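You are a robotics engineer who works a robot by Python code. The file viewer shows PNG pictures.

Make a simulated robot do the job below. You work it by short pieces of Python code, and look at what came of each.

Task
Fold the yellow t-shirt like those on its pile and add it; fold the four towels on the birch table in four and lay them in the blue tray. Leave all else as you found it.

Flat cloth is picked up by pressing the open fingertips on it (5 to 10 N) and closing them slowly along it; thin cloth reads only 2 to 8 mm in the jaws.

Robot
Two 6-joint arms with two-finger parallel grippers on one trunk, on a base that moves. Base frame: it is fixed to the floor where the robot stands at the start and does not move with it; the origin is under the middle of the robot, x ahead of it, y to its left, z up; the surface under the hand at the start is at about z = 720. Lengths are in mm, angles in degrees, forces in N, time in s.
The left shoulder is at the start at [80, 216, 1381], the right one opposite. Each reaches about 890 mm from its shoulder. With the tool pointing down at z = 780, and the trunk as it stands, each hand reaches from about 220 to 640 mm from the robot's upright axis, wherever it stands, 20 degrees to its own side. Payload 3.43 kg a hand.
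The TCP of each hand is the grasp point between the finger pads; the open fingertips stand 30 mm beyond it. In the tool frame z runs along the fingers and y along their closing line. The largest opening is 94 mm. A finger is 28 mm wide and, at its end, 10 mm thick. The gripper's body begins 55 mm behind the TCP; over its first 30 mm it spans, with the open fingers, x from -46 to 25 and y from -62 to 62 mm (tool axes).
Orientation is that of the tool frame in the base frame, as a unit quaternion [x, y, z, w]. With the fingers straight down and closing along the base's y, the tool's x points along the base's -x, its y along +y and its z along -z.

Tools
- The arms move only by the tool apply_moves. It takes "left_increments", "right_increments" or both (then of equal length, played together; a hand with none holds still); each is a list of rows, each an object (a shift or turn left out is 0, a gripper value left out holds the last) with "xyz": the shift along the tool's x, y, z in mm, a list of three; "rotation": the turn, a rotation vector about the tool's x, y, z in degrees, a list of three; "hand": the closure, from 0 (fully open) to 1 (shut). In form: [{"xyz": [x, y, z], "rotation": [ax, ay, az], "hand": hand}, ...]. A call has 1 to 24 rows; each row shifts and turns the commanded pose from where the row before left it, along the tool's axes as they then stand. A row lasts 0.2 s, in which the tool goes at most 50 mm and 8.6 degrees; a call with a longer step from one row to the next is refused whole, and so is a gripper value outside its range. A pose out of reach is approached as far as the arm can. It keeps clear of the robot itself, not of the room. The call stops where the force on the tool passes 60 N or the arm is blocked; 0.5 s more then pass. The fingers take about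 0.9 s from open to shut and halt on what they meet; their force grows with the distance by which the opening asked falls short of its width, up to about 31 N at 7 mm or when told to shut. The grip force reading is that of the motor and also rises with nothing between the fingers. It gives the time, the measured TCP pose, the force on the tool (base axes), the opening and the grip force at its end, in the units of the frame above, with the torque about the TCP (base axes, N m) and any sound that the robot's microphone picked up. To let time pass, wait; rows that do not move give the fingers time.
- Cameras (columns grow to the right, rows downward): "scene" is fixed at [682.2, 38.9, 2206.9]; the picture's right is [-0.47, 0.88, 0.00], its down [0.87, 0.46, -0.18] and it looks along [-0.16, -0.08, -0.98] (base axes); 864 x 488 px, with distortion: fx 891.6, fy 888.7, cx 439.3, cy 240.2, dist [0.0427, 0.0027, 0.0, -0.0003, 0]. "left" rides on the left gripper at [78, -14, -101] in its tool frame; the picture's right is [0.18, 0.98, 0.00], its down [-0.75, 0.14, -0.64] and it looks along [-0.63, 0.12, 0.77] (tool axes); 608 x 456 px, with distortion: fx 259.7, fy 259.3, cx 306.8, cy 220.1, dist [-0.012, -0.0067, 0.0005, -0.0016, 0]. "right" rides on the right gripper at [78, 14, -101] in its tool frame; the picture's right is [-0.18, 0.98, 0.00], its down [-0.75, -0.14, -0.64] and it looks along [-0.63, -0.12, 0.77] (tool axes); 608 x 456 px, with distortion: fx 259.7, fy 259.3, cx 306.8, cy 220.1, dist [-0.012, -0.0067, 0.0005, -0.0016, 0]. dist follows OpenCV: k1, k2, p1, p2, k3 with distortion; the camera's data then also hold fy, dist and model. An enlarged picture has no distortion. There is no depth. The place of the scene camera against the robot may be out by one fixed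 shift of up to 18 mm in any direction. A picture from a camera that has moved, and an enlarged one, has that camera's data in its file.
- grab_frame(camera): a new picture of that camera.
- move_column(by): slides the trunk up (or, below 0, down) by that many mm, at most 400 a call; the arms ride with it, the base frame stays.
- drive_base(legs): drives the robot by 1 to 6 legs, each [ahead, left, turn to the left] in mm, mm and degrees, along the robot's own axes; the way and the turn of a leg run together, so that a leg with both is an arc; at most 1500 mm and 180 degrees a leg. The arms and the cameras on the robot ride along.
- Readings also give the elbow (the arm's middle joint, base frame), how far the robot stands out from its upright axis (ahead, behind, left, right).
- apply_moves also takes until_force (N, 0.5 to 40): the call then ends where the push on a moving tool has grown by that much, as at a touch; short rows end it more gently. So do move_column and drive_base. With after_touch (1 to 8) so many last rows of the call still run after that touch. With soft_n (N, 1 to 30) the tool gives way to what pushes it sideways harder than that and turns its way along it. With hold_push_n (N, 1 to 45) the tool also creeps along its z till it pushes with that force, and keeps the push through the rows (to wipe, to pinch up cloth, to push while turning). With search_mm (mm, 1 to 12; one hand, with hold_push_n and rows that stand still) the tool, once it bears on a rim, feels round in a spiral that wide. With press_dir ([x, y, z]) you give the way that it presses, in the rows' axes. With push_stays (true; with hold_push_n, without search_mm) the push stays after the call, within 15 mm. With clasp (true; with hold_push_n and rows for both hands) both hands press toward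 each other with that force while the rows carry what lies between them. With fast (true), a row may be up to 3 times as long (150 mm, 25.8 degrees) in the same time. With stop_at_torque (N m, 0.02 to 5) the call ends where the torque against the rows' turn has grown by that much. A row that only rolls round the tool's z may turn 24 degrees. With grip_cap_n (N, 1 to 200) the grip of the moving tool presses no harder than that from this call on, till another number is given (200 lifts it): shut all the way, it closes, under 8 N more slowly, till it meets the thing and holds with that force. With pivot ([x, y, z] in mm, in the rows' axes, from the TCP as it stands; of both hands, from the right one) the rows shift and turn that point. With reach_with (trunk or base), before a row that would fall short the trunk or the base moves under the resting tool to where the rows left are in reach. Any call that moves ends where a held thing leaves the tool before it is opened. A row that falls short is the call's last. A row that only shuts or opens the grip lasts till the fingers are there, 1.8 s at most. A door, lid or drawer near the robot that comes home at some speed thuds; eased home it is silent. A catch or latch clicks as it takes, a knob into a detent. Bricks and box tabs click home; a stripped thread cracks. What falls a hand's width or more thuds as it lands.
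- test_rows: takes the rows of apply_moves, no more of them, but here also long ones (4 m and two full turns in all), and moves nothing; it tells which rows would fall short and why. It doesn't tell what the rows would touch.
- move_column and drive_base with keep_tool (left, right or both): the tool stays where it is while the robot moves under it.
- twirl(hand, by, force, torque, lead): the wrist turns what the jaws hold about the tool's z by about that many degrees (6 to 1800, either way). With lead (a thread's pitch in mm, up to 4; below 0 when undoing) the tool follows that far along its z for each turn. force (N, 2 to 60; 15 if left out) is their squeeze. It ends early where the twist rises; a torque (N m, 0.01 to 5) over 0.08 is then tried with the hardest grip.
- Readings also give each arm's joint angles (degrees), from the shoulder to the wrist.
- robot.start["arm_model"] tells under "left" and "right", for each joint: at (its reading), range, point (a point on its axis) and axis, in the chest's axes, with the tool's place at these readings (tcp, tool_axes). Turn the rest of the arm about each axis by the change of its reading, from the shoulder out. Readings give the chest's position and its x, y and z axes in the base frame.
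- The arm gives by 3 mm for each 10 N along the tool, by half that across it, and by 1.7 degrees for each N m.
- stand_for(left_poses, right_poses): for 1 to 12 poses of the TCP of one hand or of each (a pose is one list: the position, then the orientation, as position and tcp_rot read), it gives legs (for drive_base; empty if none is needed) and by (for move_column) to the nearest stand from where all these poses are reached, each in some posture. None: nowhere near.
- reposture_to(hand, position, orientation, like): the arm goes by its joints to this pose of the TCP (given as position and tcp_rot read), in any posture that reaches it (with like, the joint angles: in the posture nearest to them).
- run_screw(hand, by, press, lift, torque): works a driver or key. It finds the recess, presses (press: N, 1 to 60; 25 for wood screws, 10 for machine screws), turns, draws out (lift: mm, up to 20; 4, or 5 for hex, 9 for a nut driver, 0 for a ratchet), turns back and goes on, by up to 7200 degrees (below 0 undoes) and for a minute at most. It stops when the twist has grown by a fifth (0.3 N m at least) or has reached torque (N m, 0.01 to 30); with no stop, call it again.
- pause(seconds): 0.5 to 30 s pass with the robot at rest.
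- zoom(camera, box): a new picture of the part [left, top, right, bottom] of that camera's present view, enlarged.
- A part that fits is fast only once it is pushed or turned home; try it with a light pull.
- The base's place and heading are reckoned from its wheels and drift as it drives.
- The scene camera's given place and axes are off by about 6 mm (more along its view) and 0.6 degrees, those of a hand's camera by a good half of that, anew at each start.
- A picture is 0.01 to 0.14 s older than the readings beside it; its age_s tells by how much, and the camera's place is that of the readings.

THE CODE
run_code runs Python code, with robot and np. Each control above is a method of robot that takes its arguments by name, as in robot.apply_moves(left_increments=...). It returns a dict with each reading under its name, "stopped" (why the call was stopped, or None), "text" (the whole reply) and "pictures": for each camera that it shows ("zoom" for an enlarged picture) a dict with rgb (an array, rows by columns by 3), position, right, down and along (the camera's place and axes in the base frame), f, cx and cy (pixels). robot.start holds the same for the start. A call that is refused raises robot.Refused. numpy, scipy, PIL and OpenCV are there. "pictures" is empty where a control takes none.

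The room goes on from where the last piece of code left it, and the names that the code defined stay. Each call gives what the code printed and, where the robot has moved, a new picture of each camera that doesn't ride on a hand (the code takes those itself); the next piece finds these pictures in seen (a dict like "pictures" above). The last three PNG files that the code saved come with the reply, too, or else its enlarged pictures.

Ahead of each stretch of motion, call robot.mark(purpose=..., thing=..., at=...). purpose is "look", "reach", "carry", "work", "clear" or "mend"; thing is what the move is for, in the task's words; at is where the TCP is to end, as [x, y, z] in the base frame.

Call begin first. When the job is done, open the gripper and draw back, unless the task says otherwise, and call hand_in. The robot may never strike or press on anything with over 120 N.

Request:
begin()

```text
The code runs in /workdir/runs/start0.
t: 0.0
left_position: [476.1, 425.2, 871.0]
left_tcp_rot: [0.0, 1.0, 0.001, 0.001]
left_contact_force: [0.0, 0.0, 0.0]
left_wrist_torque: [0.0, 0.0, 0.0]
left_opening: 94.1
left_gripper_force: 0.1
left_joint angles: [27.9, 15.0, 0.0, 88.0, 0.0, -103.0, -27.9]
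left_elbow: [195.0, 276.0, 1041.0]
right_position: [528.0, -60.0, 948.1]
right_tcp_rot: [0.001, 1.0, 0.0, 0.0]
right_contact_force: [0.0, 0.0, 0.0]
right_wrist_torque: [0.0, 0.0, 0.0]
right_opening: 94.1
right_gripper_force: 0.0
right_joint angles: [-19.2, 21.8, 0.0, 92.2, 0.0, -113.9, 19.2]
right_elbow: [239.0, -160.0, 1058.0]
trunk travel left (down, up): [-712.0, 128.0]
robot x, y, heading: [0.4, 1.6, 0.1]
stands out: [580.0, 330.0, 490.0, 300.0]
chest position: [0.3, 0.1, 1380.9]
chest axes: [[1.0, 0.0, -0.0002], [0.0, 1.0, -0.0001], [0.0002, 0.0001, 1.0]]
at 0 s; pictures: scene
```

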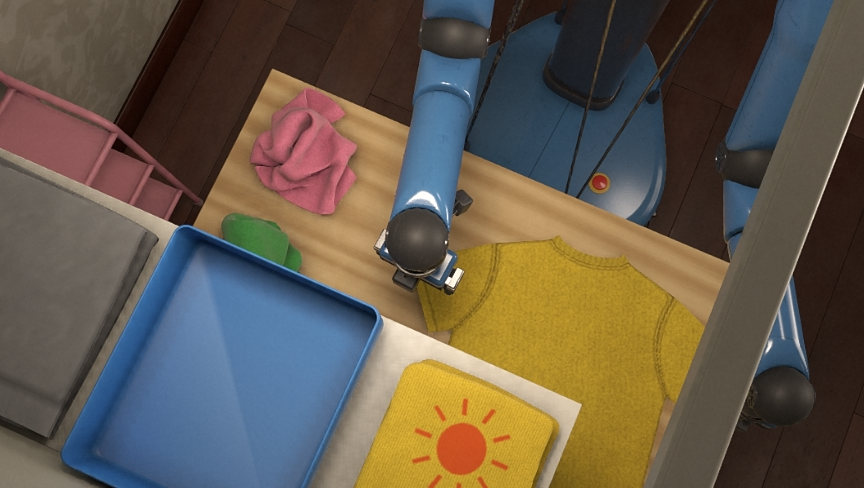

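```python
from PIL import Image
import cv2
def save(p,name,s=1):
    im=Image.fromarray(p['rgb'])
    if s!=1: im=im.resize((int(im.width*s),int(im.height*s)),Image.LANCZOS)
    im.save(name)
print(robot.start.keys())
P={}
for c in ['scene','left','right']:
    r=robot.grab_frame(camera=c); p=r['pictures'][c]; P[c]=p
    print(c,{k:v for k,v in p.items() if k!='rgb'})
    save(p,c+'.png',2)
print(robot.start['arm_model'])
```

```text
dict_keys(['stopped', 'text', 't', 'left_position', 'left_tcp_rot', 'left_contact_force', 'left_wrist_torque', 'left_opening', 'left_gripper_force', 'left_joint angles', 'left_elbow', 'right_position', 'right_tcp_rot', 'right_contact_force', 'right_wrist_torque', 'right_opening', 'right_gripper_force', 'right_joint angles', 'right_elbow', 'trunk travel left (down, up)', 'robot x, y, heading', 'stands out', 'chest position', 'chest axes', 'pictures', 'arm_model'])
scene {'position': array([ 682.2,   38.9, 2206.9]), 'right': array([-0.4658,  0.8849,  0.    ]), 'down': array([ 0.8702,  0.4581, -0.1816]), 'along': array([-0.1607, -0.0846, -0.9834]), 'f': 891.6, 'cx': 439.3, 'cy': 240.2, 'fy': 888.7, 'dist': array([ 0.0427,  0.0027,  0.    , -0.0003,  0.    ]), 'model': 'radial', 'age_s': 0.099}
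left {'position': array([398.5, 411.6, 971.5]), 'right': array([-1.843e-01,  9.829e-01,  4.000e-04]), 'down': array([0.7515, 0.1407, 0.6446]), 'along': array([ 0.6335,  0.119 , -0.7645]), 'f': 259.7, 'cx': 306.8, 'cy': 220.1, 'fy': 259.3, 'dist': array([-0.012 , -0.0067,  0.0005, -0.0016,  0.    ]), 'model': 'radial', 'age_s': 0.102}
right {'position': array([ 450.5,  -44.3, 1049.7]), 'right': array([ 1.847e-01,  9.828e-01, -2.000e-04]), 'down': array([ 0.7519, -0.1412,  0.644 ]), 'along': array([ 0.6328, -0.1191, -0.7651]), 'f': 259.7, 'cx': 306.8, 'cy': 220.1, 'fy': 259.3, 'dist': array([-0.012 , -0.0067,  0.0005, -0.0016,  0.    ]), 'model': 'radial', 'age_s': 0.124}
{'left': {'at': [27.88, 15.04, 0.0, 88.02, -0.03, -102.95, -27.9], 'range': [[-107.0, 107.0], [-66.0, 124.0], [0.0, 0.0], [2.0, 147.0], [-164.0, 164.0], [-115.0, 115.0], [-172.0, 172.0]], 'point': [[79.7, 215.5, 102.1], [79.7, 215.5, 0.2], [104.6, 228.7, -104.8], [194.5, 276.2, -340.1], [289.4, 326.4, -353.2], [475.3, 424.8, -304.3], [475.4, 424.9, -374.3]], 'axis': [[-0.0002, -0.0001, 1.0], [0.4676, -0.8839, 0.0], [0.0, 0.0, 0.0], [0.4676, -0.8839, 0.0], [-0.861, -0.4555, -0.2262], [0.4677, -0.8839, -0.0005], [-0.0017, -0.0015, 1.0]], 'slides': [False, False, False, False, False, False, False], 'tcp': [475.7, 425.1, -509.3], 'tool_axes': [[-1.0, 0.0003, -0.0017], [0.0003, 1.0, 0.0015], [0.0017, 0.0015, -1.0]]}, 'right': {'at': [-19.16, 21.76, 0.0, 92.21, -0.02, -113.95, 19.22], 'range': [[-107.0, 107.0], [-66.0, 124.0], [0.0, 0.0], [2.0, 147.0], [-164.0, 164.0], [-115.0, 115.0], [-172.0, 172.0]], 'point': [[79.7, -215.7, 102.1], [79.7, -215.7, 0.2], [117.8, -202.5, -100.8], [239.2, -160.3, -322.6], [341.1, -124.9, -315.1], [527.4, -60.2, -227.3], [527.5, -60.2, -297.3]], 'axis': [[0.0002, 0.0001, -1.0],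 [0.3282, -0.9446, 0.0], [0.0, 0.0, 0.0], [0.3282, -0.9446, 0.0], [0.863, 0.2999, 0.4066], [0.3281, -0.9446, 0.0003], [0.0008, 0.0, -1.0]], 'slides': [False, False, False, False, False, False, False], 'tcp': [527.6, -60.2, -432.3], 'tool_axes': [[-1.0, 0.0011, -0.0008], [0.0011, 1.0, 0.0], [0.0008, 0.0, -1.0]]}}
at 0 s; pictures: scene.png, left.png, right.png
```

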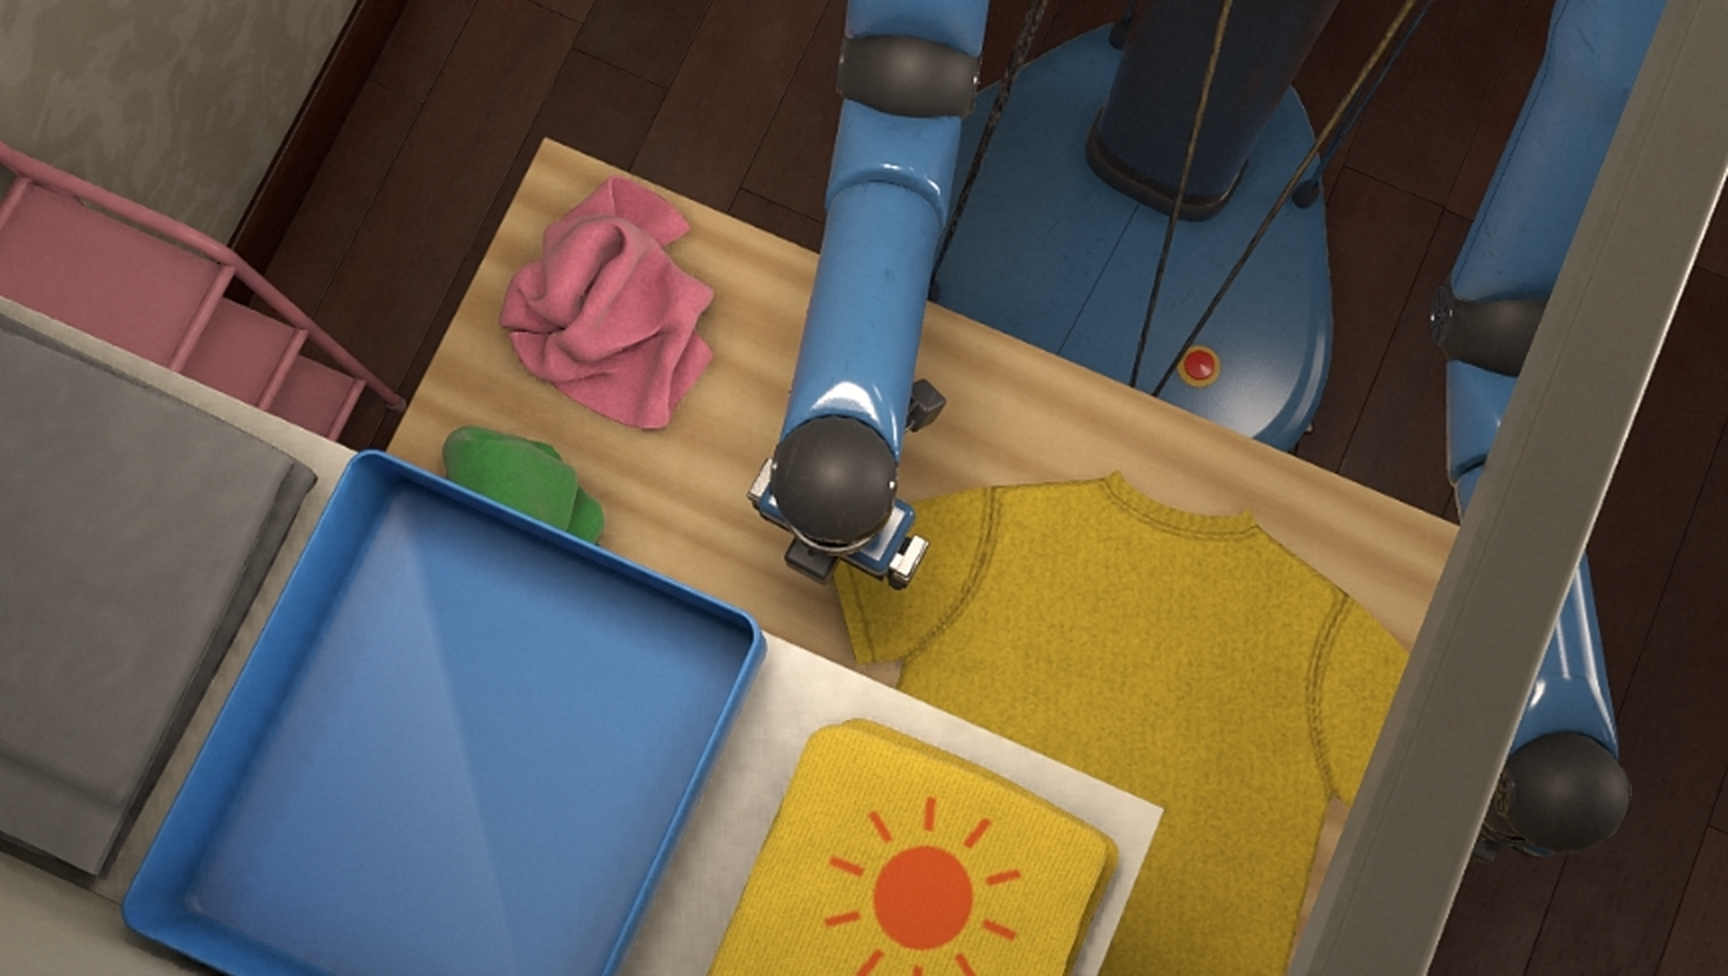

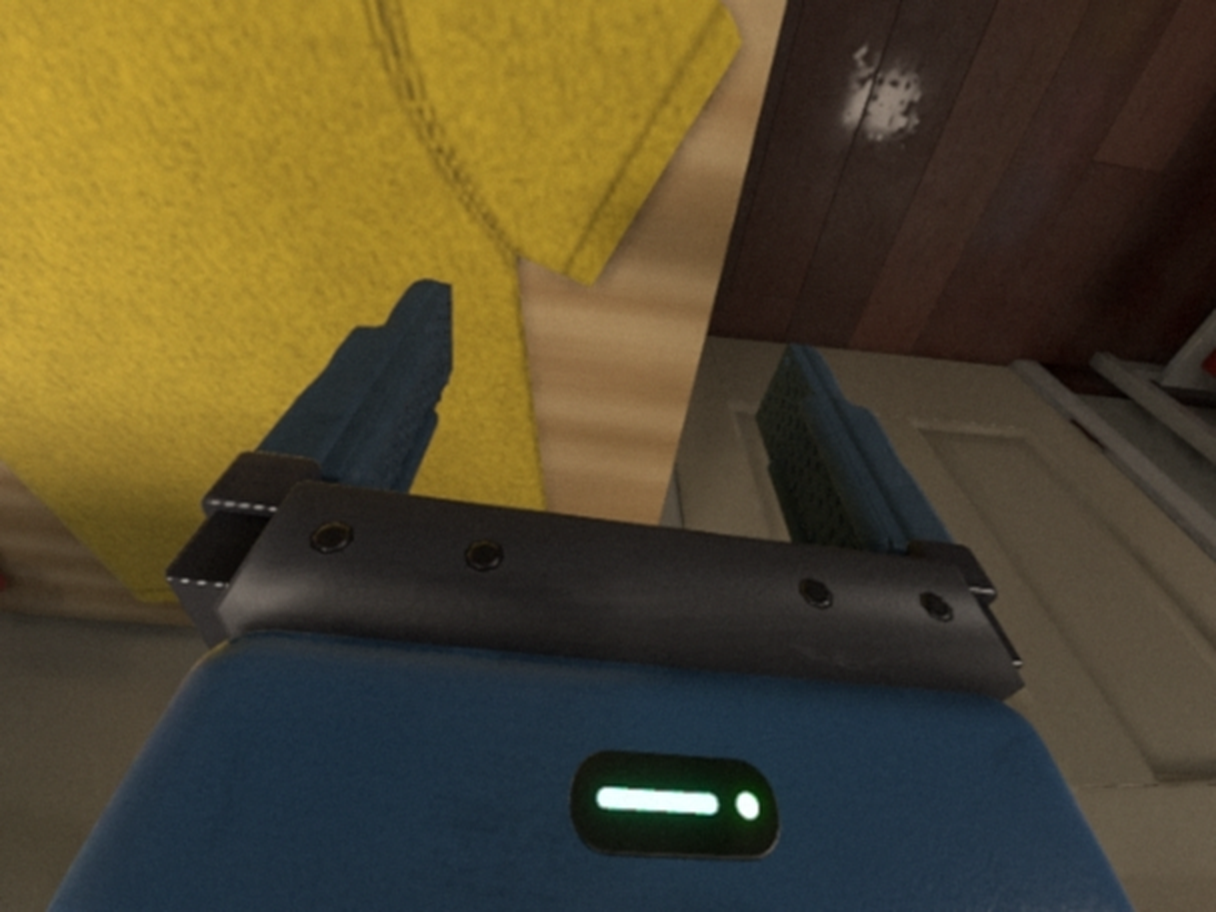

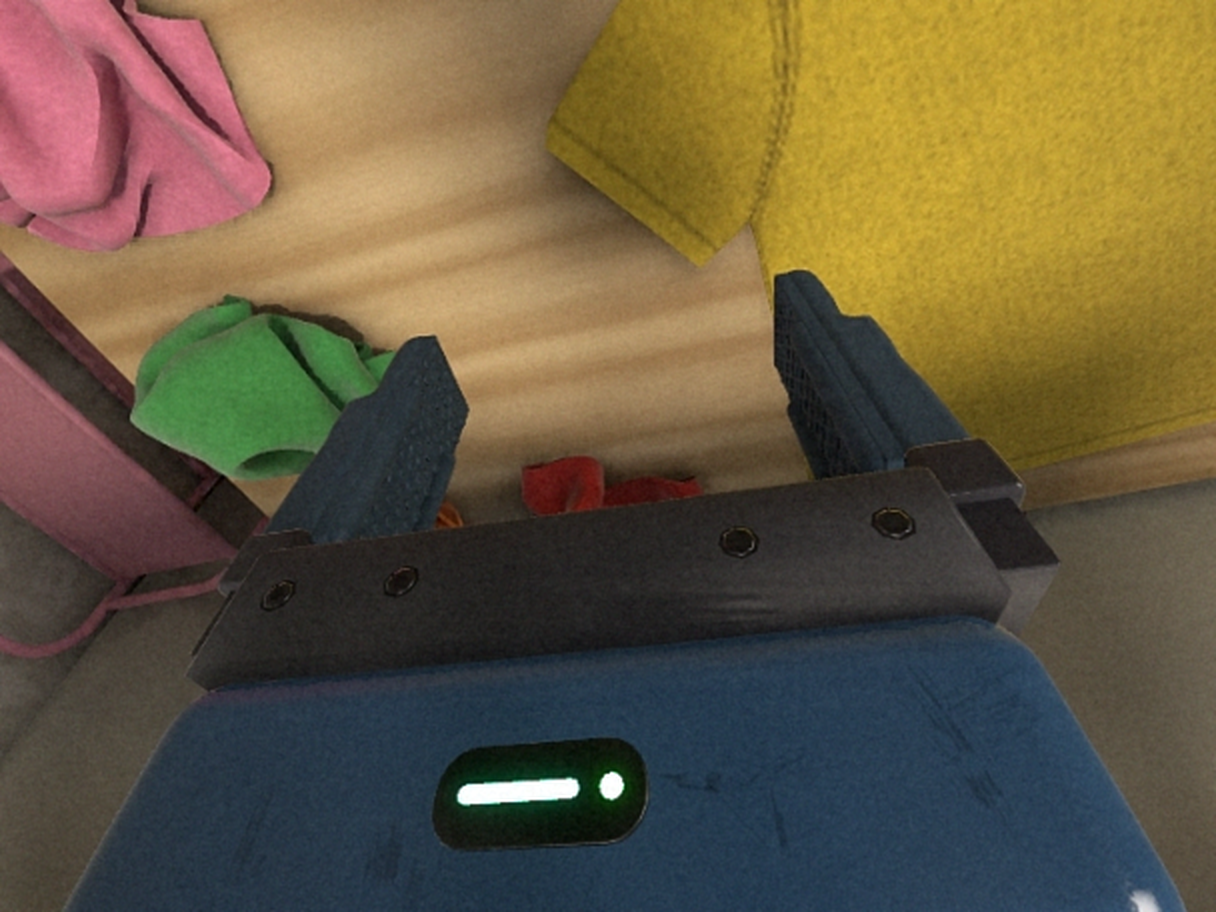

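```python
from scipy.spatial.transform import Rotation as Rot
from PIL import ImageDraw
def Kof(p):
    K=np.array([[p['f'],0,p['cx']],[0,p.get('fy',p['f']),p['cy']],[0,0,1.]])
    d=np.array(p['dist'],float) if p.get('dist') is not None else np.zeros(5)
    return K,d
def Rof(p): return np.array([p['right'],p['down'],p['along']],float)
def ray(p,u,v):
    K,d=Kof(p)
    n=cv2.undistortPoints(np.array([[[u,v]]],float),K,d)[0,0]
    r=Rof(p).T@np.array([n[0],n[1],1.]); return r/np.linalg.norm(r)
def onz(p,u,v,z=720):
    r=ray(p,u,v); o=np.array(p['position'],float); return o+r*(z-o[2])/r[2]
def proj(p,X):
    X=np.atleast_2d(np.array(X,float)); K,d=Kof(p)
    c=(X-np.array(p['position']))@Rof(p).T
    z=np.where(c[:,2]>1e-3,c[:,2],np.nan)
    x=c[:,0]/z;y=c[:,1]/z;r2=x*x+y*y
    r2=np.where(r2>3.5,np.nan,r2)
    k=1+d[0]*r2+d[1]*r2*r2+d[4]*r2**3
    xd=x*k+2*d[2]*x*y+d[3]*(r2+2*x*x); yd=y*k+d[2]*(r2+2*y*y)+2*d[3]*x*y
    return np.c_[K[0,0]*xd+K[0,2],K[1,1]*yd+K[1,2]]
def ortho(p,z=720,xr=(200,1100),yr=(-700,600),s=1.0,grid=100,name=None,raw=False):
    # up = +x, left = +y
    W=int((yr[1]-yr[0])*s);H=int((xr[1]-xr[0])*s)
    yy=yr[1]-(np.arange(W)+.5)/s; xx=xr[1]-(np.arange(H)+.5)/s
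    Y,X=np.meshgrid(yy,xx)
    uv=np.nan_to_num(proj(p,np.c_[X.ravel(),Y.ravel(),np.full(X.size,z)]),nan=-10).astype(np.float32)
    im=cv2.remap(p['rgb'],uv[:,0].reshape(H,W),uv[:,1].reshape(H,W),cv2.INTER_CUBIC)
    if raw: return im
    return gridim(im,xr,yr,s,grid,name)
def gridim(im,xr,yr,s,grid,name=None):
    I=Image.fromarray(im).convert('RGB'); D=ImageDraw.Draw(I,'RGBA'); W,H=I.size
    for x in range(int(np.ceil(xr[0]/grid))*grid,int(xr[1])+1,grid):
        v=(xr[1]-x)*s; D.line([(0,v),(W,v)],fill=(0,255,255,70)); D.text((2,v+1),str(x),fill=(255,255,255,255))
    for y in range(int(np.ceil(yr[0]/grid))*grid,int(yr[1])+1,grid):
        u=(yr[1]-y)*s; D.line([(u,0),(u,H)],fill=(0,255,255,70)); D.text((u+2,2),str(y),fill=(255,255,255,255))
    if name: I.save(name)
    return I
for c in P: ortho(P[c],name='o_'+c+'.png')
```

```text
at 0 s; pictures: o_scene.png, o_left.png, o_right.png
```

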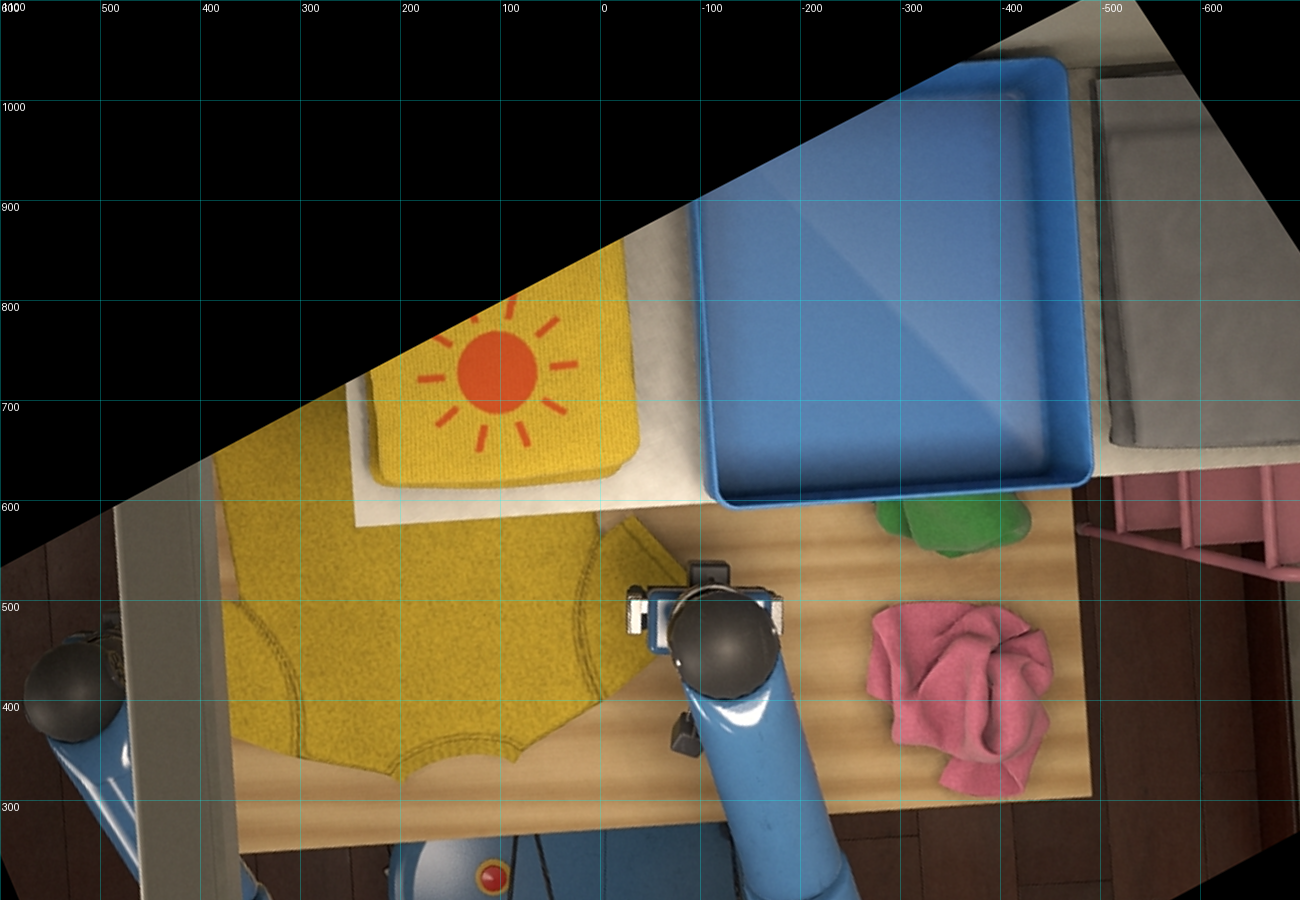

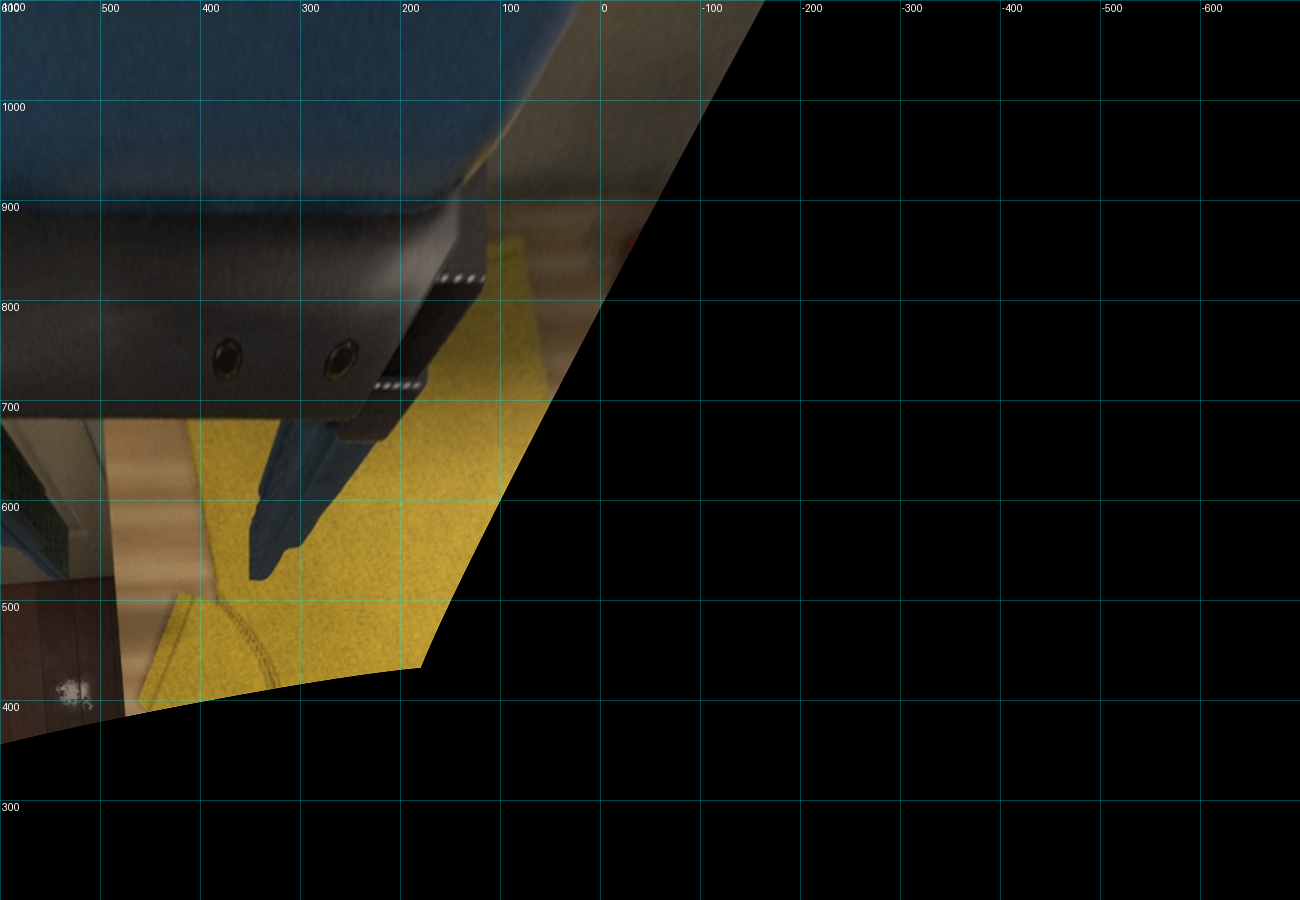

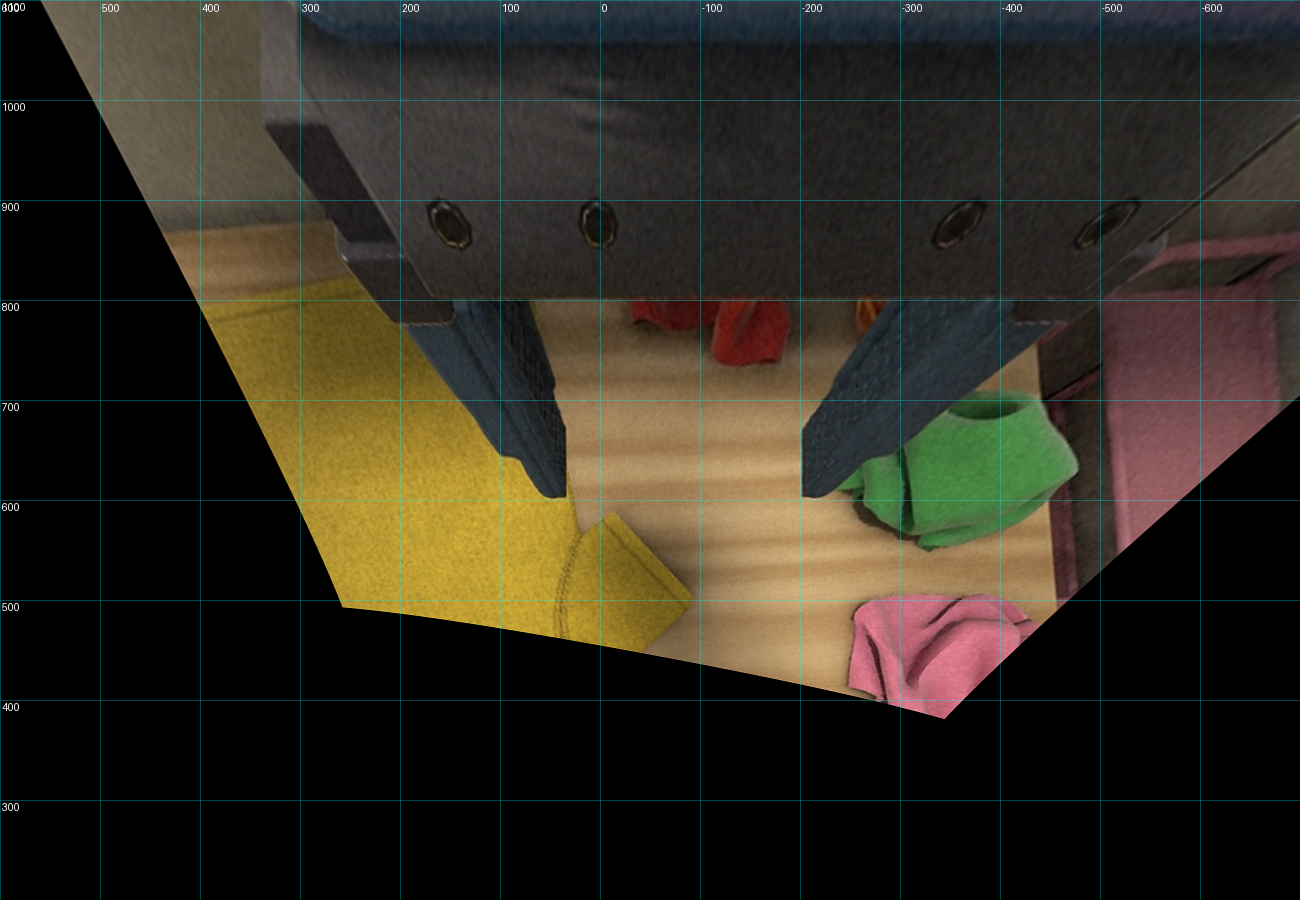

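```python
z1=robot.zoom(camera='scene',box=[330,330,610,488])['pictures']['zoom']
z2=robot.zoom(camera='scene',box=[170,60,420,290])['pictures']['zoom']
z3=robot.zoom(camera='scene',box=[400,0,864,488])['pictures']['zoom']
print({k:v for k,v in z1.items() if k!='rgb'},z1['rgb'].shape,z2['rgb'].shape)
save(z1,'a.png',1.5);save(z2,'b.png',1.5);save(z3,'c.png',1.5)
```

```text
{'position': array([ 682.2,   38.9, 2206.9]), 'right': array([-0.4658,  0.8849,  0.    ]), 'down': array([ 0.8702,  0.4581, -0.1816]), 'along': array([-0.1607, -0.0846, -0.9834]), 'f': 2746.5, 'cx': 337.6, 'cy': -277.1, 'age_s': 0.099} (486, 864, 3) (486, 864, 3)
at 0 s; pictures: a.png, b.png, c.png
```

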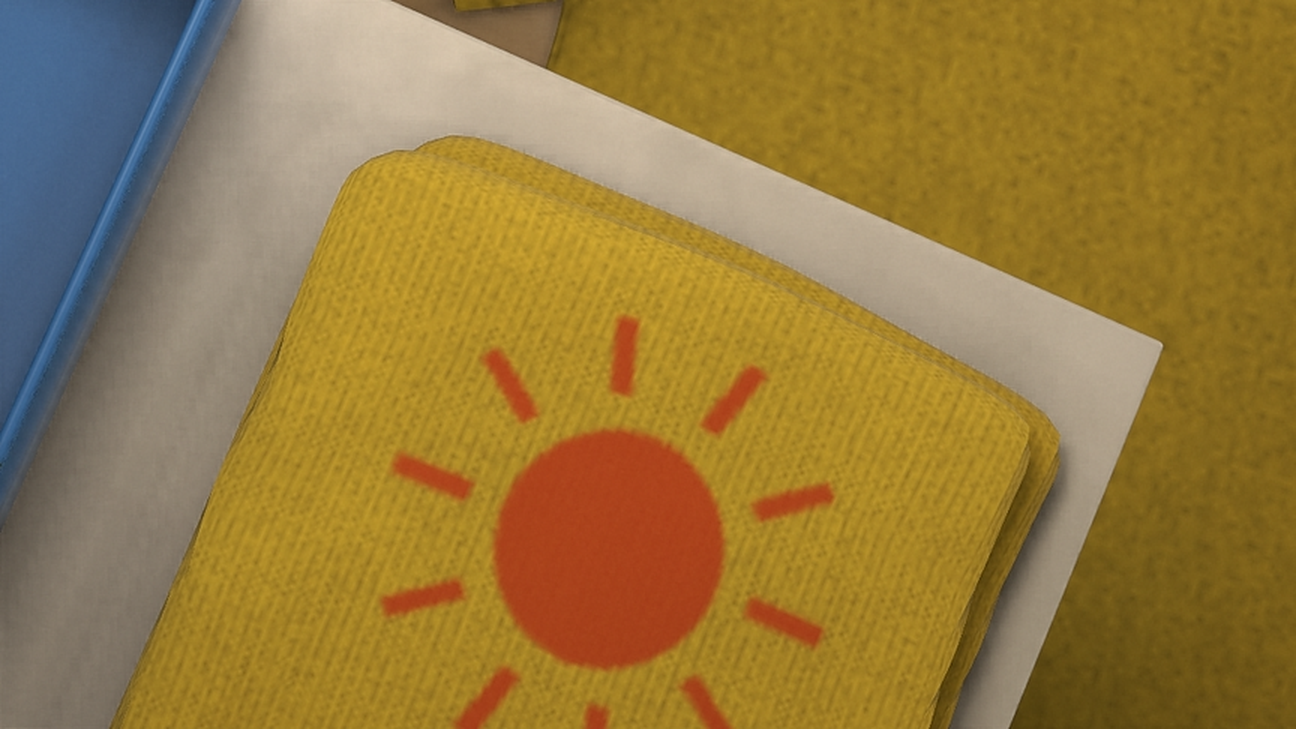

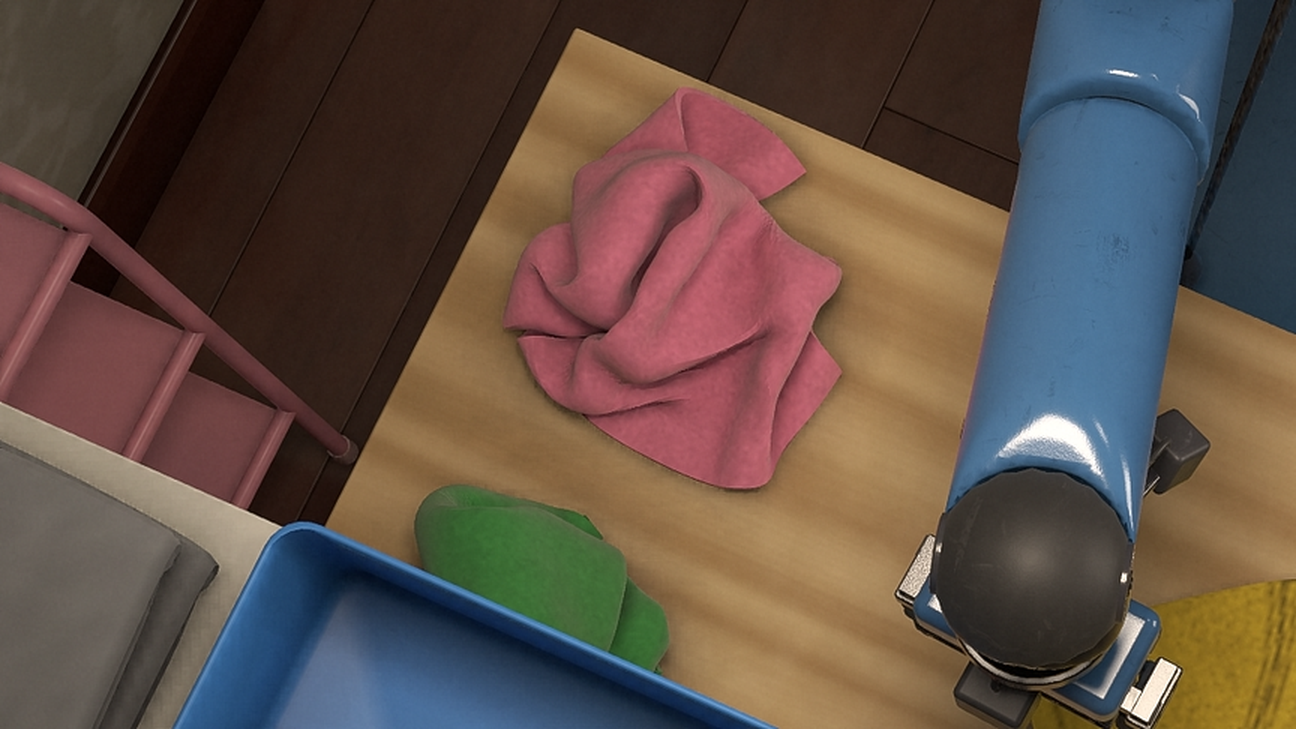

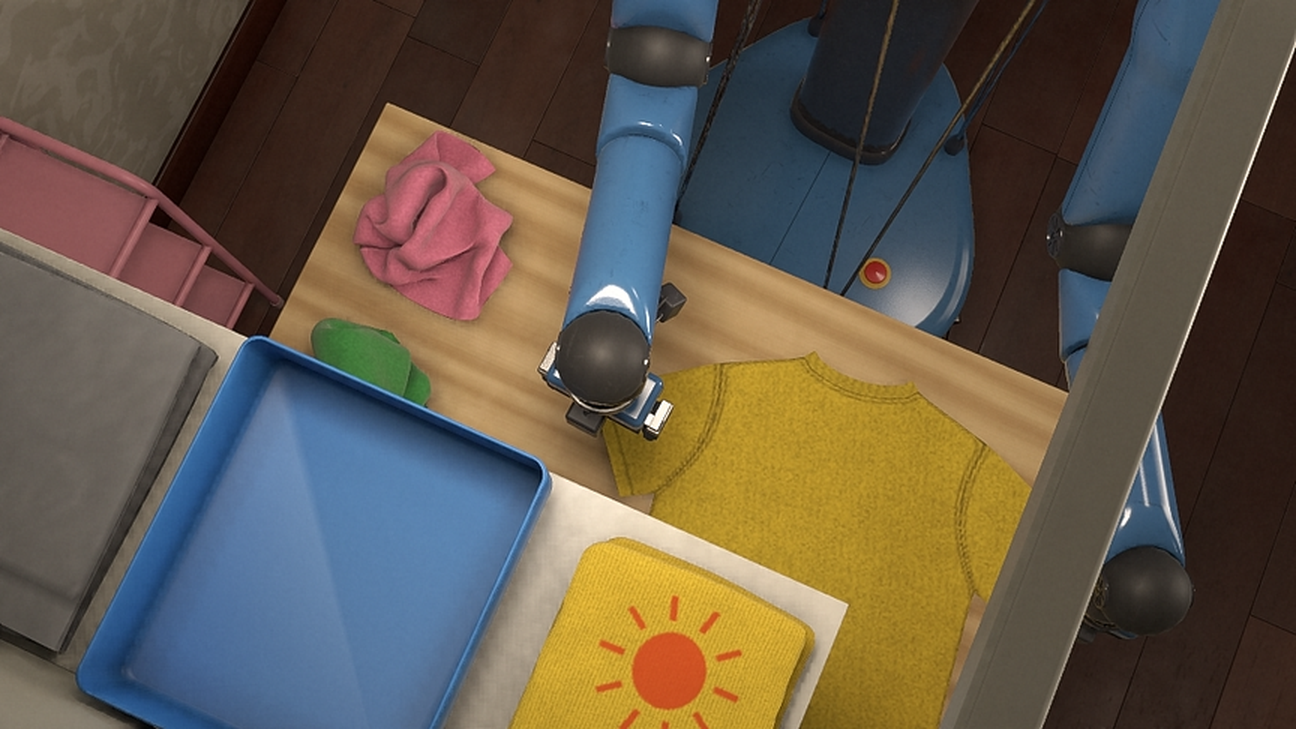

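```python
from scipy.optimize import least_squares
from scipy.spatial.transform import Slerp
AM=robot.start['arm_model']
S=dict(robot.start)
def upd(r):
    for k,v in r.items():
        if k not in('pictures',): S[k]=v
    return r
def pose(h): return np.array(S[h+'_position'],float), Rot.from_quat(S[h+'_tcp_rot']).as_matrix()
def chest(): return np.array(S['chest position'],float), np.array(S['chest axes'],float).T
def fk(h,q,ch=None):
    m=AM[h]; R=np.eye(3); t=np.zeros(3); pts=[]
    for i in range(7):
        p=np.array(m['point'][i]); pts.append(R@p+t)
        a=np.array(m['axis'][i])
        if np.linalg.norm(a)<.5: continue
        Ri=Rot.from_rotvec(a/np.linalg.norm(a)*np.radians(q[i]-m['at'][i])).as_matrix()
        t=t+R@(p-Ri@p); R=R@Ri
    cp,cR=ch if ch is not None else chest()
    T=cR@(R@np.array(m['tcp'])+t)+cp; RT=cR@R@np.array(m['tool_axes']).T
    return T,RT,np.array(pts)@cR.T+cp
IDX=[0,1,3,4,5,6]
def ik(h,p,R,q0=None,ch=None):
    q0=np.array(S[h+'_joint angles'] if q0 is None else q0,float)
    rg=np.array(AM[h]['range'])[IDX]
    def f(x):
        q=np.zeros(7);q[IDX]=x;T,RT,_=fk(h,q,ch)
        return np.r_[T-p,200*Rot.from_matrix(RT@R.T).as_rotvec()]
    s=least_squares(f,np.clip(q0[IDX],rg[:,0]+.01,rg[:,1]-.01),bounds=(rg[:,0],rg[:,1]),xtol=1e-6,ftol=1e-6,max_nfev=60)
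    q=np.zeros(7);q[IDX]=s.x
    return q,np.linalg.norm(s.fun)
R0=np.diag([-1.,1,-1])
def ori(yaw=0,pitch=0,roll=0):
    # tool down, rolled about the vertical by roll, leaned forward by pitch, then all turned by yaw
    return (Rot.from_euler('z',yaw,degrees=True)*Rot.from_euler('y',-pitch,degrees=True)*Rot.from_euler('z',roll,degrees=True)).as_matrix()@R0
CAMT={'left':(np.array([78,-14,-101.]),),'right':(np.array([78,14,-101.]),)}
CAMR={}
for h in('left','right'):
    p,R=pose(h); CAMR[h]=Rof(P[h])@R   # rows: right,down,along in tool axes
def vcam(h,p,R):
    c=dict(P[h]); A=CAMR[h]@R.T
    c.update(position=p+R@CAMT[h][0],right=A[0],down=A[1],along=A[2]); return c
np.set_printoptions(precision=1,suppress=True,linewidth=160)
for h in('left','right'): print(fk(h,S[h+'_joint angles'])[2])
tg=np.array([[620,170,1250],[640,-20,1270],[880,170,1270],[890,-20,1270],[630,-300,1300],[900,-300,1300]])
for (p,a) in [((480,-150,1450),(15,65,90)),((480,-150,1450),(15,65,120)),((480,-100,1450),(10,65,150)),((520,-100,1480),(10,70,150)),((520,-200,1480),(20,70,120))]:
    R=ori(*a); q,e=ik('right',np.array(p,float),R,q0=[-19,60,0,92,0,-100,19+a[2]])
    c=vcam('right',np.array(p,float),R)
    print(p,a,q,round(e,1),c['position']); print(proj(c,tg).T)
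```

```text
[[  80.   215.6 1483. ]
 [  80.   215.6 1381.1]
 [ 104.8  228.8 1276. ]
 [ 194.5  276.2 1040.6]
 [ 289.4  326.4 1027.4]
 [ 475.3  424.9 1076. ]
 [ 475.3  424.9 1006. ]]
[[  80.  -215.6 1483. ]
 [  80.  -215.6 1381.1]
 [ 118.1 -202.4 1280.1]
 [ 239.6 -160.  1058.4]
 [ 341.5 -124.6 1065.9]
 [ 527.7  -59.8 1153.8]
 [ 527.9  -59.7 1083.8]]
(480, -150, 1450) (15, 65, 90) [ -58.7   82.4    0.   147.  -101.7 -115.   172. ] 217.9 [ 406.1 -250.6 1480. ]
[[ 377.4  377.2  308.2  299.4    nan  249.4]
 [ 223.5  140.1  152.9   71.8    nan -168.9]]
(480, -150, 1450) (15, 65, 120) [ -47.    63.     0.   147.   -77.2 -115.   172. ] 167.7 [ 421.8 -242.8 1517. ]
[[ 303.7  341.3  265.1  294.4  526.7  364. ]
 [ 236.5  165.6  142.7   65.7 -102.9 -167.7]]
(480, -100, 1450) (10, 65, 150) [ -41.1   52.6    0.   147.   -54.7 -115.   172. ] 95.3 [ 423.9 -161.8 1547.6]
[[ 243.   321.3  231.4  299.1  579.   453.6]
 [ 227.5  167.5  116.1   56.    15.6 -101.4]]
(520, -100, 1480) (10, 70, 150) [ -34.4   57.3    0.   140.5  -45.5 -115.   172. ] 98.7 [ 455.8 -163.2 1571.4]
[[263.2 344.9 255.9 324.3 612.3 481. ]
 [262.  211.  150.5  98.5  87.4 -39.3]]
(520, -200, 1480) (20, 70, 120) [ -33.9   60.7    0.   147.   -60.7 -115.   172. ] 195.6 [ 465.  -299.4 1539.8]
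[[ 319.9  361.5  291.8  327.   561.4  418.6]
 [ 253.7  202.3  157.4   93.4   18.5 -112.2]]
at 0 s; pictures: none, as the robot has not moved
```

```python
from matplotlib.path import Path
```

```text
Traceback (most recent call last):
  File "code5", line 2, in <module>
    from matplotlib.path import Path
ModuleNotFoundError: No module named 'matplotlib'
at 0 s; pictures: none, as the robot has not moved
```

```python
GM={}
m=np.zeros((456,608),np.uint8)
cv2.fillPoly(m,[(np.array([[55,912],[190,690],[220,575],[255,525],[345,395],[405,333],[440,330],[472,405],[440,530],[810,478],[770,370],[772,268],[812,266],[845,310],[878,315],[965,436],[992,440],[1028,490],[1062,562],[1022,625],[1190,912]])/2).astype(np.int32)],1); GM['right']=m
m=np.zeros((456,608),np.uint8)
cv2.fillPoly(m,[(np.array([[45,912],[208,640],[163,575],[203,498],[238,450],[258,448],[350,322],[385,320],[415,277],[455,281],[455,380],[415,492],[788,538],[752,420],[786,343],[815,343],[850,400],[875,406],[950,541],[972,543],[998,590],[1028,688],[1012,705],[1132,912]])/2).astype(np.int32)],1); GM['left']=m
def visible(h,c,X,mar=8):
    uv=proj(c,X); ok=np.isfinite(uv).all(1); uv=np.nan_to_num(uv,nan=-100)
    ok&=(uv[:,0]>mar)&(uv[:,0]<608-mar)&(uv[:,1]>mar)&(uv[:,1]<456-mar)
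    u=np.clip(uv[:,0].astype(int),0,607);v=np.clip(uv[:,1].astype(int),0,455)
    return ok&(GM[h][v,u]==0)
tg=np.array([[x,y,z] for x in(620,750,900) for y in(170,70,-20) for z in(1170,1290)]+[[x,-200,1260] for x in (630,880)])
rng=np.random.default_rng(0); res=[]
q0=np.array(S['right_joint angles'])
for i in range(40000):
    q=np.array([rng.uniform(-50,50),rng.uniform(40,124),0,rng.uniform(20,140),rng.uniform(-150,150),rng.uniform(-110,0),rng.uniform(-165,165)])
    T,R,pts=fk('right',q)
    if T[2]<1350 or pts[5,0]>600 or T[1]>100: continue
    c=vcam('right',T,R)
    if c['position'][2]<1480: continue
    v=visible('right',c,tg).mean()
    if v>.9: res.append((np.abs(q-q0)@np.array([1,1,0,1,.6,.5,.3])-100*v,v,q,T,R,c['position'],pts))
res.sort(key=lambda a:a[0])
for r in res[:12]: print(round(r[0]),r[1],r[2],r[3],r[4][:,2]*100,r[5],r[6][3],r[6][5])
```

```text
81 1.0 [  31.7   63.6    0.    92.2   91.6 -107.7  120. ] [ 586.1 -299.2 1472.6] [ 37.4  88.8 -26.6] [ 525.3 -358.5 1568.9] [ 370.  -395.  1252.9] [ 509.5 -481.4 1527.2]
106 0.95 [  35.3   83.8    0.    91.7   79.  -109.4  133.7] [ 562.9 -324.7 1621.9] [ 66.   66.7 -34.6] [ 483.3 -346.3 1720.2] [ 377.4 -425.9 1379. ] [ 427.6 -461.4 1692.7]
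110 1.0 [  37.8   49.     0.   122.8   68.5  -98.8 -136.3] [ 550.2 -342.2 1438.4] [ 83.   51.9 -20.4] [ 509.8 -449.7 1495.8] [ 315.1 -398.2 1171.2] [ 380.  -448.6 1480.1]
111 0.95 [ 48.6  54.6   0.   97.9 100.8 -84.3 101. ] [ 542.1 -437.2 1501.9] [65.4 73.6 17.5] [ 429.9 -484.3 1542.7] [ 289.4 -453.4 1201.4] [ 407.9 -588.  1466.1]
114 1.0 [  33.2   64.6    0.    73.1   95.1 -108.5  151.2] [ 627.8 -342.7 1432.4] [ 28.7  94.1 -17.7] [ 633.8 -435.1 1521.3] [ 367.1 -403.6 1259. ] [ 569.  -535.7 1468.7]
116 0.95 [  46.8   62.     0.   107.8   70.6 -103.4  158.5] [ 550.2 -442.1 1490.9] [ 85.9  42.6 -28.5] [ 483.  -473.5 1595.7] [ 310.7 -461.6 1243.5] [ 374.2 -529.3 1549.4]
122 0.95 [ 47.6  70.4   0.   98.1  94.2 -96.3 120.6] [ 522.8 -399.4 1579.2] [66.9 73.7 -9.4] [ 423.3 -436.8 1651.1] [ 318.6 -477.  1294.6] [ 385.6 -550.4 1598.4]
127 0.95 [  29.9   70.9    0.   119.    90.6 -109.1  153.6] [ 476.5 -220.3 1549.8] [ 51.1  79.6 -32.5] [ 407.4 -262.1 1649.6] [ 387.3 -392.4 1297.3] [ 371.7 -383.4 1616.4]
127 1.0 [  46.6   85.7    0.    78.8   73.  -102.7  135.2] [ 582.3 -468.7 1628.4] [ 82.7  48.3 -28.8] [ 504.2 -484.1 1729.1] [ 330.1 -480.3 1391.2] [ 412.7 -567.8 1687.3]
130 0.95 [ 41.6  68.4   0.   57.4  91.2 -98.9  86.3] [ 664.2 -463.8 1422.9] [55.3 83.  -7.4] [ 579.  -521.9 1499.5] [ 342.1 -448.5 1282.3] [ 550.7 -633.8 1438.2]
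133 0.95 [ 43.7  89.7   0.   98.2  93.5 -96.5 107.7] [ 471.  -307.9 1711.2] [ 65.2  74.9 -12. ] [ 351.1 -332.1 1750.2] [ 342.2 -466.  1416.2] [ 337.4 -461.4 1735.8]
143 0.95 [  35.7   96.7    0.   109.7  118.7 -104.3   69.5] [ 332.  -182.  1673.3] [ 24.7  86.9 -42.8] [ 239.8 -271.4 1674.5] [ 368.8 -423.2 1460. ] [ 281.3 -360.3 1761. ]
at 0 s; pictures: none, as the robot has not moved
```

```python
HB=np.array([[x,y,z] for x in(-46,25) for y in(-62,62) for z in(-55,-85)]+[[x,y,30] for x in(-14,14) for y in(-57,57)]+[[100,y,-101] for y in(-35,35)]+[[-60,0,-120],[-60,0,-150]],float)
def body(h,q,ch=None):
    T,R,pts=fk(h,q,ch)
    sp=[(x,8) for x in HB@R.T+T]
    for a,b,r in[(1,3,55),(3,4,55),(4,5,45),(5,6,48)]:
        for t in np.linspace(0,1,6): sp.append((pts[a]*(1-t)+pts[b]*t,r))
    return np.array([s[0] for s in sp]),np.array([s[1] for s in sp])
def boxdist(X,r,lo,hi):
    d=np.maximum(np.maximum(np.array(lo)-X,X-np.array(hi)),0); return (np.linalg.norm(d,axis=1)-r).min()
def torows(h,poses,hands=None,start=None):
    p,R=start if start is not None else pose(h); rows=[]
    for i,(p2,R2) in enumerate(poses):
        row={'xyz':[float(v) for v in R.T@(np.array(p2)-p)],'rotation':[float(v) for v in np.degrees(Rot.from_matrix(R.T@R2).as_rotvec())]}
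        if hands is not None and hands[i] is not None: row['hand']=float(hands[i])
        rows.append(row); p,R=np.array(p2,float),R2
    return rows
def rowmax(rows): return round(max(np.linalg.norm(r['xyz']) for r in rows),1),round(max(np.linalg.norm(r['rotation']) for r in rows),2)
def trap(n,a=.15):
    v=np.minimum(1,np.minimum((np.arange(n)+.7)/(a*n+1e-9),(n-np.arange(n)-.3)/(a*n+1e-9))); return np.cumsum(v)/v.sum()
qf=np.array([31.7,63.6,0,92.2,91.6,-107.7,120.]); T,Rf,_=fk('right',qf)
pf=np.array([520,-320,1480.]); Rf=Rot.from_euler('z',-10,degrees=True).as_matrix()@Rf
qf,e=ik('right',pf,Rf,qf); print(qf,e,visible('right',vcam('right',pf,Rf),tg).mean())
p0,Rs=pose('right'); sl=Slerp([0,1],Rot.from_matrix([Rs,Rf]))
print(np.degrees(Rot.from_matrix(Rs.T@Rf).magnitude()))
q=np.array(S['right_joint angles']); poses=[]
for t in trap(24,.1):
    qq=q0+(qf-q0)*t; T,R,_=fk('right',qq); X,r=body('right',qq)
    poses.append((T,R)); print(T,round(boxdist(X,r,(600,-900,1000),(1000,260,1400))))
print(rowmax(torows('right',poses)))
```

```text
[  39.1   59.7    0.   109.2   93.1 -106.4  133.7] 2.9664362176357776e-13 1.0
110.05884760113521
[533.2 -60.4 954.2] 0
[545.4 -62.9 967.9] -8
[562.  -67.8 988.5] -8
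[ 577.8  -74.3 1010.5] -13
[ 592.4  -82.4 1033.7] -22
[ 605.7  -91.9 1058. ] -30
[ 617.5 -102.9 1083.3] -36
[ 627.5 -115.1 1109.4] -41
[ 635.5 -128.4 1136.1] -44
[ 641.5 -142.7 1163.3] -44
[ 645.3 -157.6 1190.8] -43
[ 646.8 -173.1 1218.4] -40
[ 646.  -188.9 1245.9] -35
[ 642.8 -204.8 1273.1] -29
[ 637.2 -220.6 1299.9] -20
[ 629.4 -236.  1326.1] -10
[ 619.3 -250.9 1351.5] -8
[ 607.2 -265.1 1376. ] -8
[ 593.  -278.3 1399.4] 9
[ 577.1 -290.6 1421.6] 30
[ 559.4 -301.6 1442.5] 50
[ 540.4 -311.5 1462. ] 68
[ 526.1 -317.7 1474.9] 80
[ 520. -320. 1480.] 86
(np.float64(31.7), np.float64(7.55))
at 0 s; pictures: none, as the robot has not moved
```

```python
def check(h,poses,q=None,boxes=(),ch=None,verbose=False):
    q=np.array(S[h+'_joint angles'] if q is None else q,float); out=[]
    for p,R in poses:
        q2,e=ik(h,np.array(p,float),R,q,ch); X,r=body(h,q2,ch)
        d=[round(boxdist(X,r,*b)) for b in boxes]
        out.append((q2,e,d,np.abs(q2-q).max())); 
        if verbose: print(np.array(p),q2,round(e,1),d)
        q=q2
    return out
ts=trap(24,.1)
best=None
for a in (0,20,40):
  for pw in (0.6,0.8,1.0):
    poses=[]
    for t in ts:
        tr=min(1,t*(1/pw))
        qq=q0+(qf-q0)*tr; T,R,_=fk('right',qq)
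        p=p0+(pf-p0)*t+np.array([-a,-60,0])*np.sin(np.pi*t)
        poses.append((p,sl(tr).as_matrix()))
    o=check('right',poses,boxes=[((600,-900,1100),(1000,260,1400))])
    print(a,pw,max(x[1] for x in o),min(x[2][0] for x in o),max(x[3] for x in o),rowmax(torows('right',poses)))
```

```text
0 0.6 38.14822909989803 -1 8.48339895405914 (np.float64(31.5), np.float64(8.34))
0 0.8 61.992188228751665 0 7.541899045308014 (np.float64(31.5), np.float64(6.25))
0 1.0 81.76031290136687 -2 7.103442829913284 (np.float64(31.5), np.float64(5.0))
20 0.6 41.36598819683638 4 8.679376424427588 (np.float64(31.7), np.float64(8.34))
20 0.8 66.12559631674405 4 7.799579218519412 (np.float64(31.7), np.float64(6.25))
20 1.0 86.40724258366254 5 7.404070034506098 (np.float64(31.7), np.float64(5.0))
40 0.6 44.35575259969415 5 8.936294400279195 (np.float64(32.0), np.float64(8.34))
40 0.8 70.0028553463103 5 8.08894089471461 (np.float64(32.0), np.float64(6.25))
40 1.0 90.83109204677223 5 7.785187380280185 (np.float64(32.0), np.float64(5.0))
at 0 s; pictures: none, as the robot has not moved
```

```python
from scipy.optimize import minimize
def jplan(h,qa,qb,boxes,mar=30,n=12,ch=None):
    qa=np.array(qa,float);qb=np.array(qb,float); rg=np.array(AM[h]['range'])
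    def Q(x,t):
        A=np.zeros(7);B=np.zeros(7);A[IDX]=x[:6];B[IDX]=x[6:]
        return qa+(qb-qa)*t+A*np.sin(np.pi*t)+B*np.sin(2*np.pi*t)
    def f(x):
        out=[];Tp=fk(h,qa,ch)[0]
        for t in np.linspace(0,1,n+1)[1:]:
            q=Q(x,t);X,r=body(h,q,ch);T=fk(h,q,ch)[0]
            out+=[max(0,mar-boxdist(X,r,*b))*2 for b in boxes]
            out+=list(np.maximum(0,np.maximum(rg[IDX,0]+1-q[IDX],q[IDX]-rg[IDX,1]+1))*20)
            out+=list((T-Tp)*.3);Tp=T
        return np.r_[out,x*.3]
    s=least_squares(f,np.zeros(12),diff_step=None,max_nfev=40)
    return lambda t:Q(s.x,t)
SH0=((600,-900,1100),(1000,260,1400))
Qp=jplan('right',q0,qf,[SH0],mar=30)
poses=[]
for t in trap(24,.1):
    qq=Qp(t);T,R,_=fk('right',qq);X,r=body('right',qq);poses.append((T,R));print(T,qq,round(boxdist(X,r,*SH0)))
rows=torows('right',poses);print(rowmax(rows))
print(robot.test_rows(right_increments=rows)['text'])
```

```text
[528.1 -63.1 954.6] [ -18.8   21.     0.    94.5    0.1 -113.8   20.6] 8
[527.2 -71.6 969.5] [ -17.7   19.2    0.    99.9    0.4 -113.5   23.8] 17
[524.1 -84.  991.9] [ -16.    16.8    0.   107.4    1.2 -113.1   28.4] 28
[ 519.5  -96.2 1015.6] [ -14.2   14.8    0.   114.4    2.5 -112.9   33. ] 29
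[ 514.5 -107.7 1040.2] [ -12.    13.2    0.   120.7    4.5 -112.7   37.5] 35
[ 509.8 -118.3 1065.2] [  -9.5   12.3    0.   126.2    7.6 -112.6   42. ] 42
[ 506.3 -127.7 1090.3] [  -6.6   12.1    0.   130.7   11.6 -112.6   46.4] 37
[ 504.2 -136.4 1115.3] [  -3.4   12.6    0.   134.2   16.7 -112.7   50.7] 37
[ 503.8 -144.6 1140.4] [   0.3   13.8    0.   136.6   22.7 -112.9   55.1] 37
[ 504.6 -153.3 1165.4] [   4.2   15.7    0.   137.9   29.6 -113.2   59.5] 36
[ 506.2 -163.  1190.6] [   8.2   18.3    0.   138.3   37.  -113.5   63.9] 34
[ 508.  -174.3 1215.8] [  12.4   21.3    0.   137.8   44.7 -113.7   68.5] 33
[ 509.3 -187.5 1241.1] [  16.5   24.8    0.   136.5   52.5 -113.9   73.2] 32
[ 509.8 -202.3 1266.4] [  20.4   28.5    0.   134.6   60.1 -114.    78.1] 31
[ 509.6 -218.3 1291.7] [  24.    32.3    0.   132.3   67.1 -113.9   83.3] 31
[ 508.8 -234.7 1316.7] [  27.3   36.2    0.   129.6   73.4 -113.6   88.7] 31
[ 507.9 -250.7 1341.4] [  30.2   40.     0.   126.7   78.8 -113.1   94.5] 30
[ 507.5 -265.7 1365.6] [  32.6   43.7    0.   123.8   83.2 -112.4  100.5] 29
[ 508.1 -279.3 1389.3] [  34.6   47.2    0.   120.8   86.6 -111.5  106.7] 31
[ 509.9 -291.3 1412.4] [  36.1   50.6    0.   117.8   89.1 -110.4  113.2] 41
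[ 512.8 -301.9 1435.1] [  37.3   53.7    0.   114.9   90.9 -109.2  119.9] 54
[ 516.4 -311.3 1457.5] [  38.3   56.7    0.   112.1   92.2 -107.8  126.8] 69
[ 519.  -317.5 1473.4] [  38.9   58.8    0.   110.1   92.8 -106.8  131.6] 81
[ 520. -320. 1480.] [  39.1   59.7    0.   109.2   93.1 -106.4  133.7] 86
(np.float64(29.9), np.float64(8.03))
every row is in reach
at 0 s; pictures: scene
```

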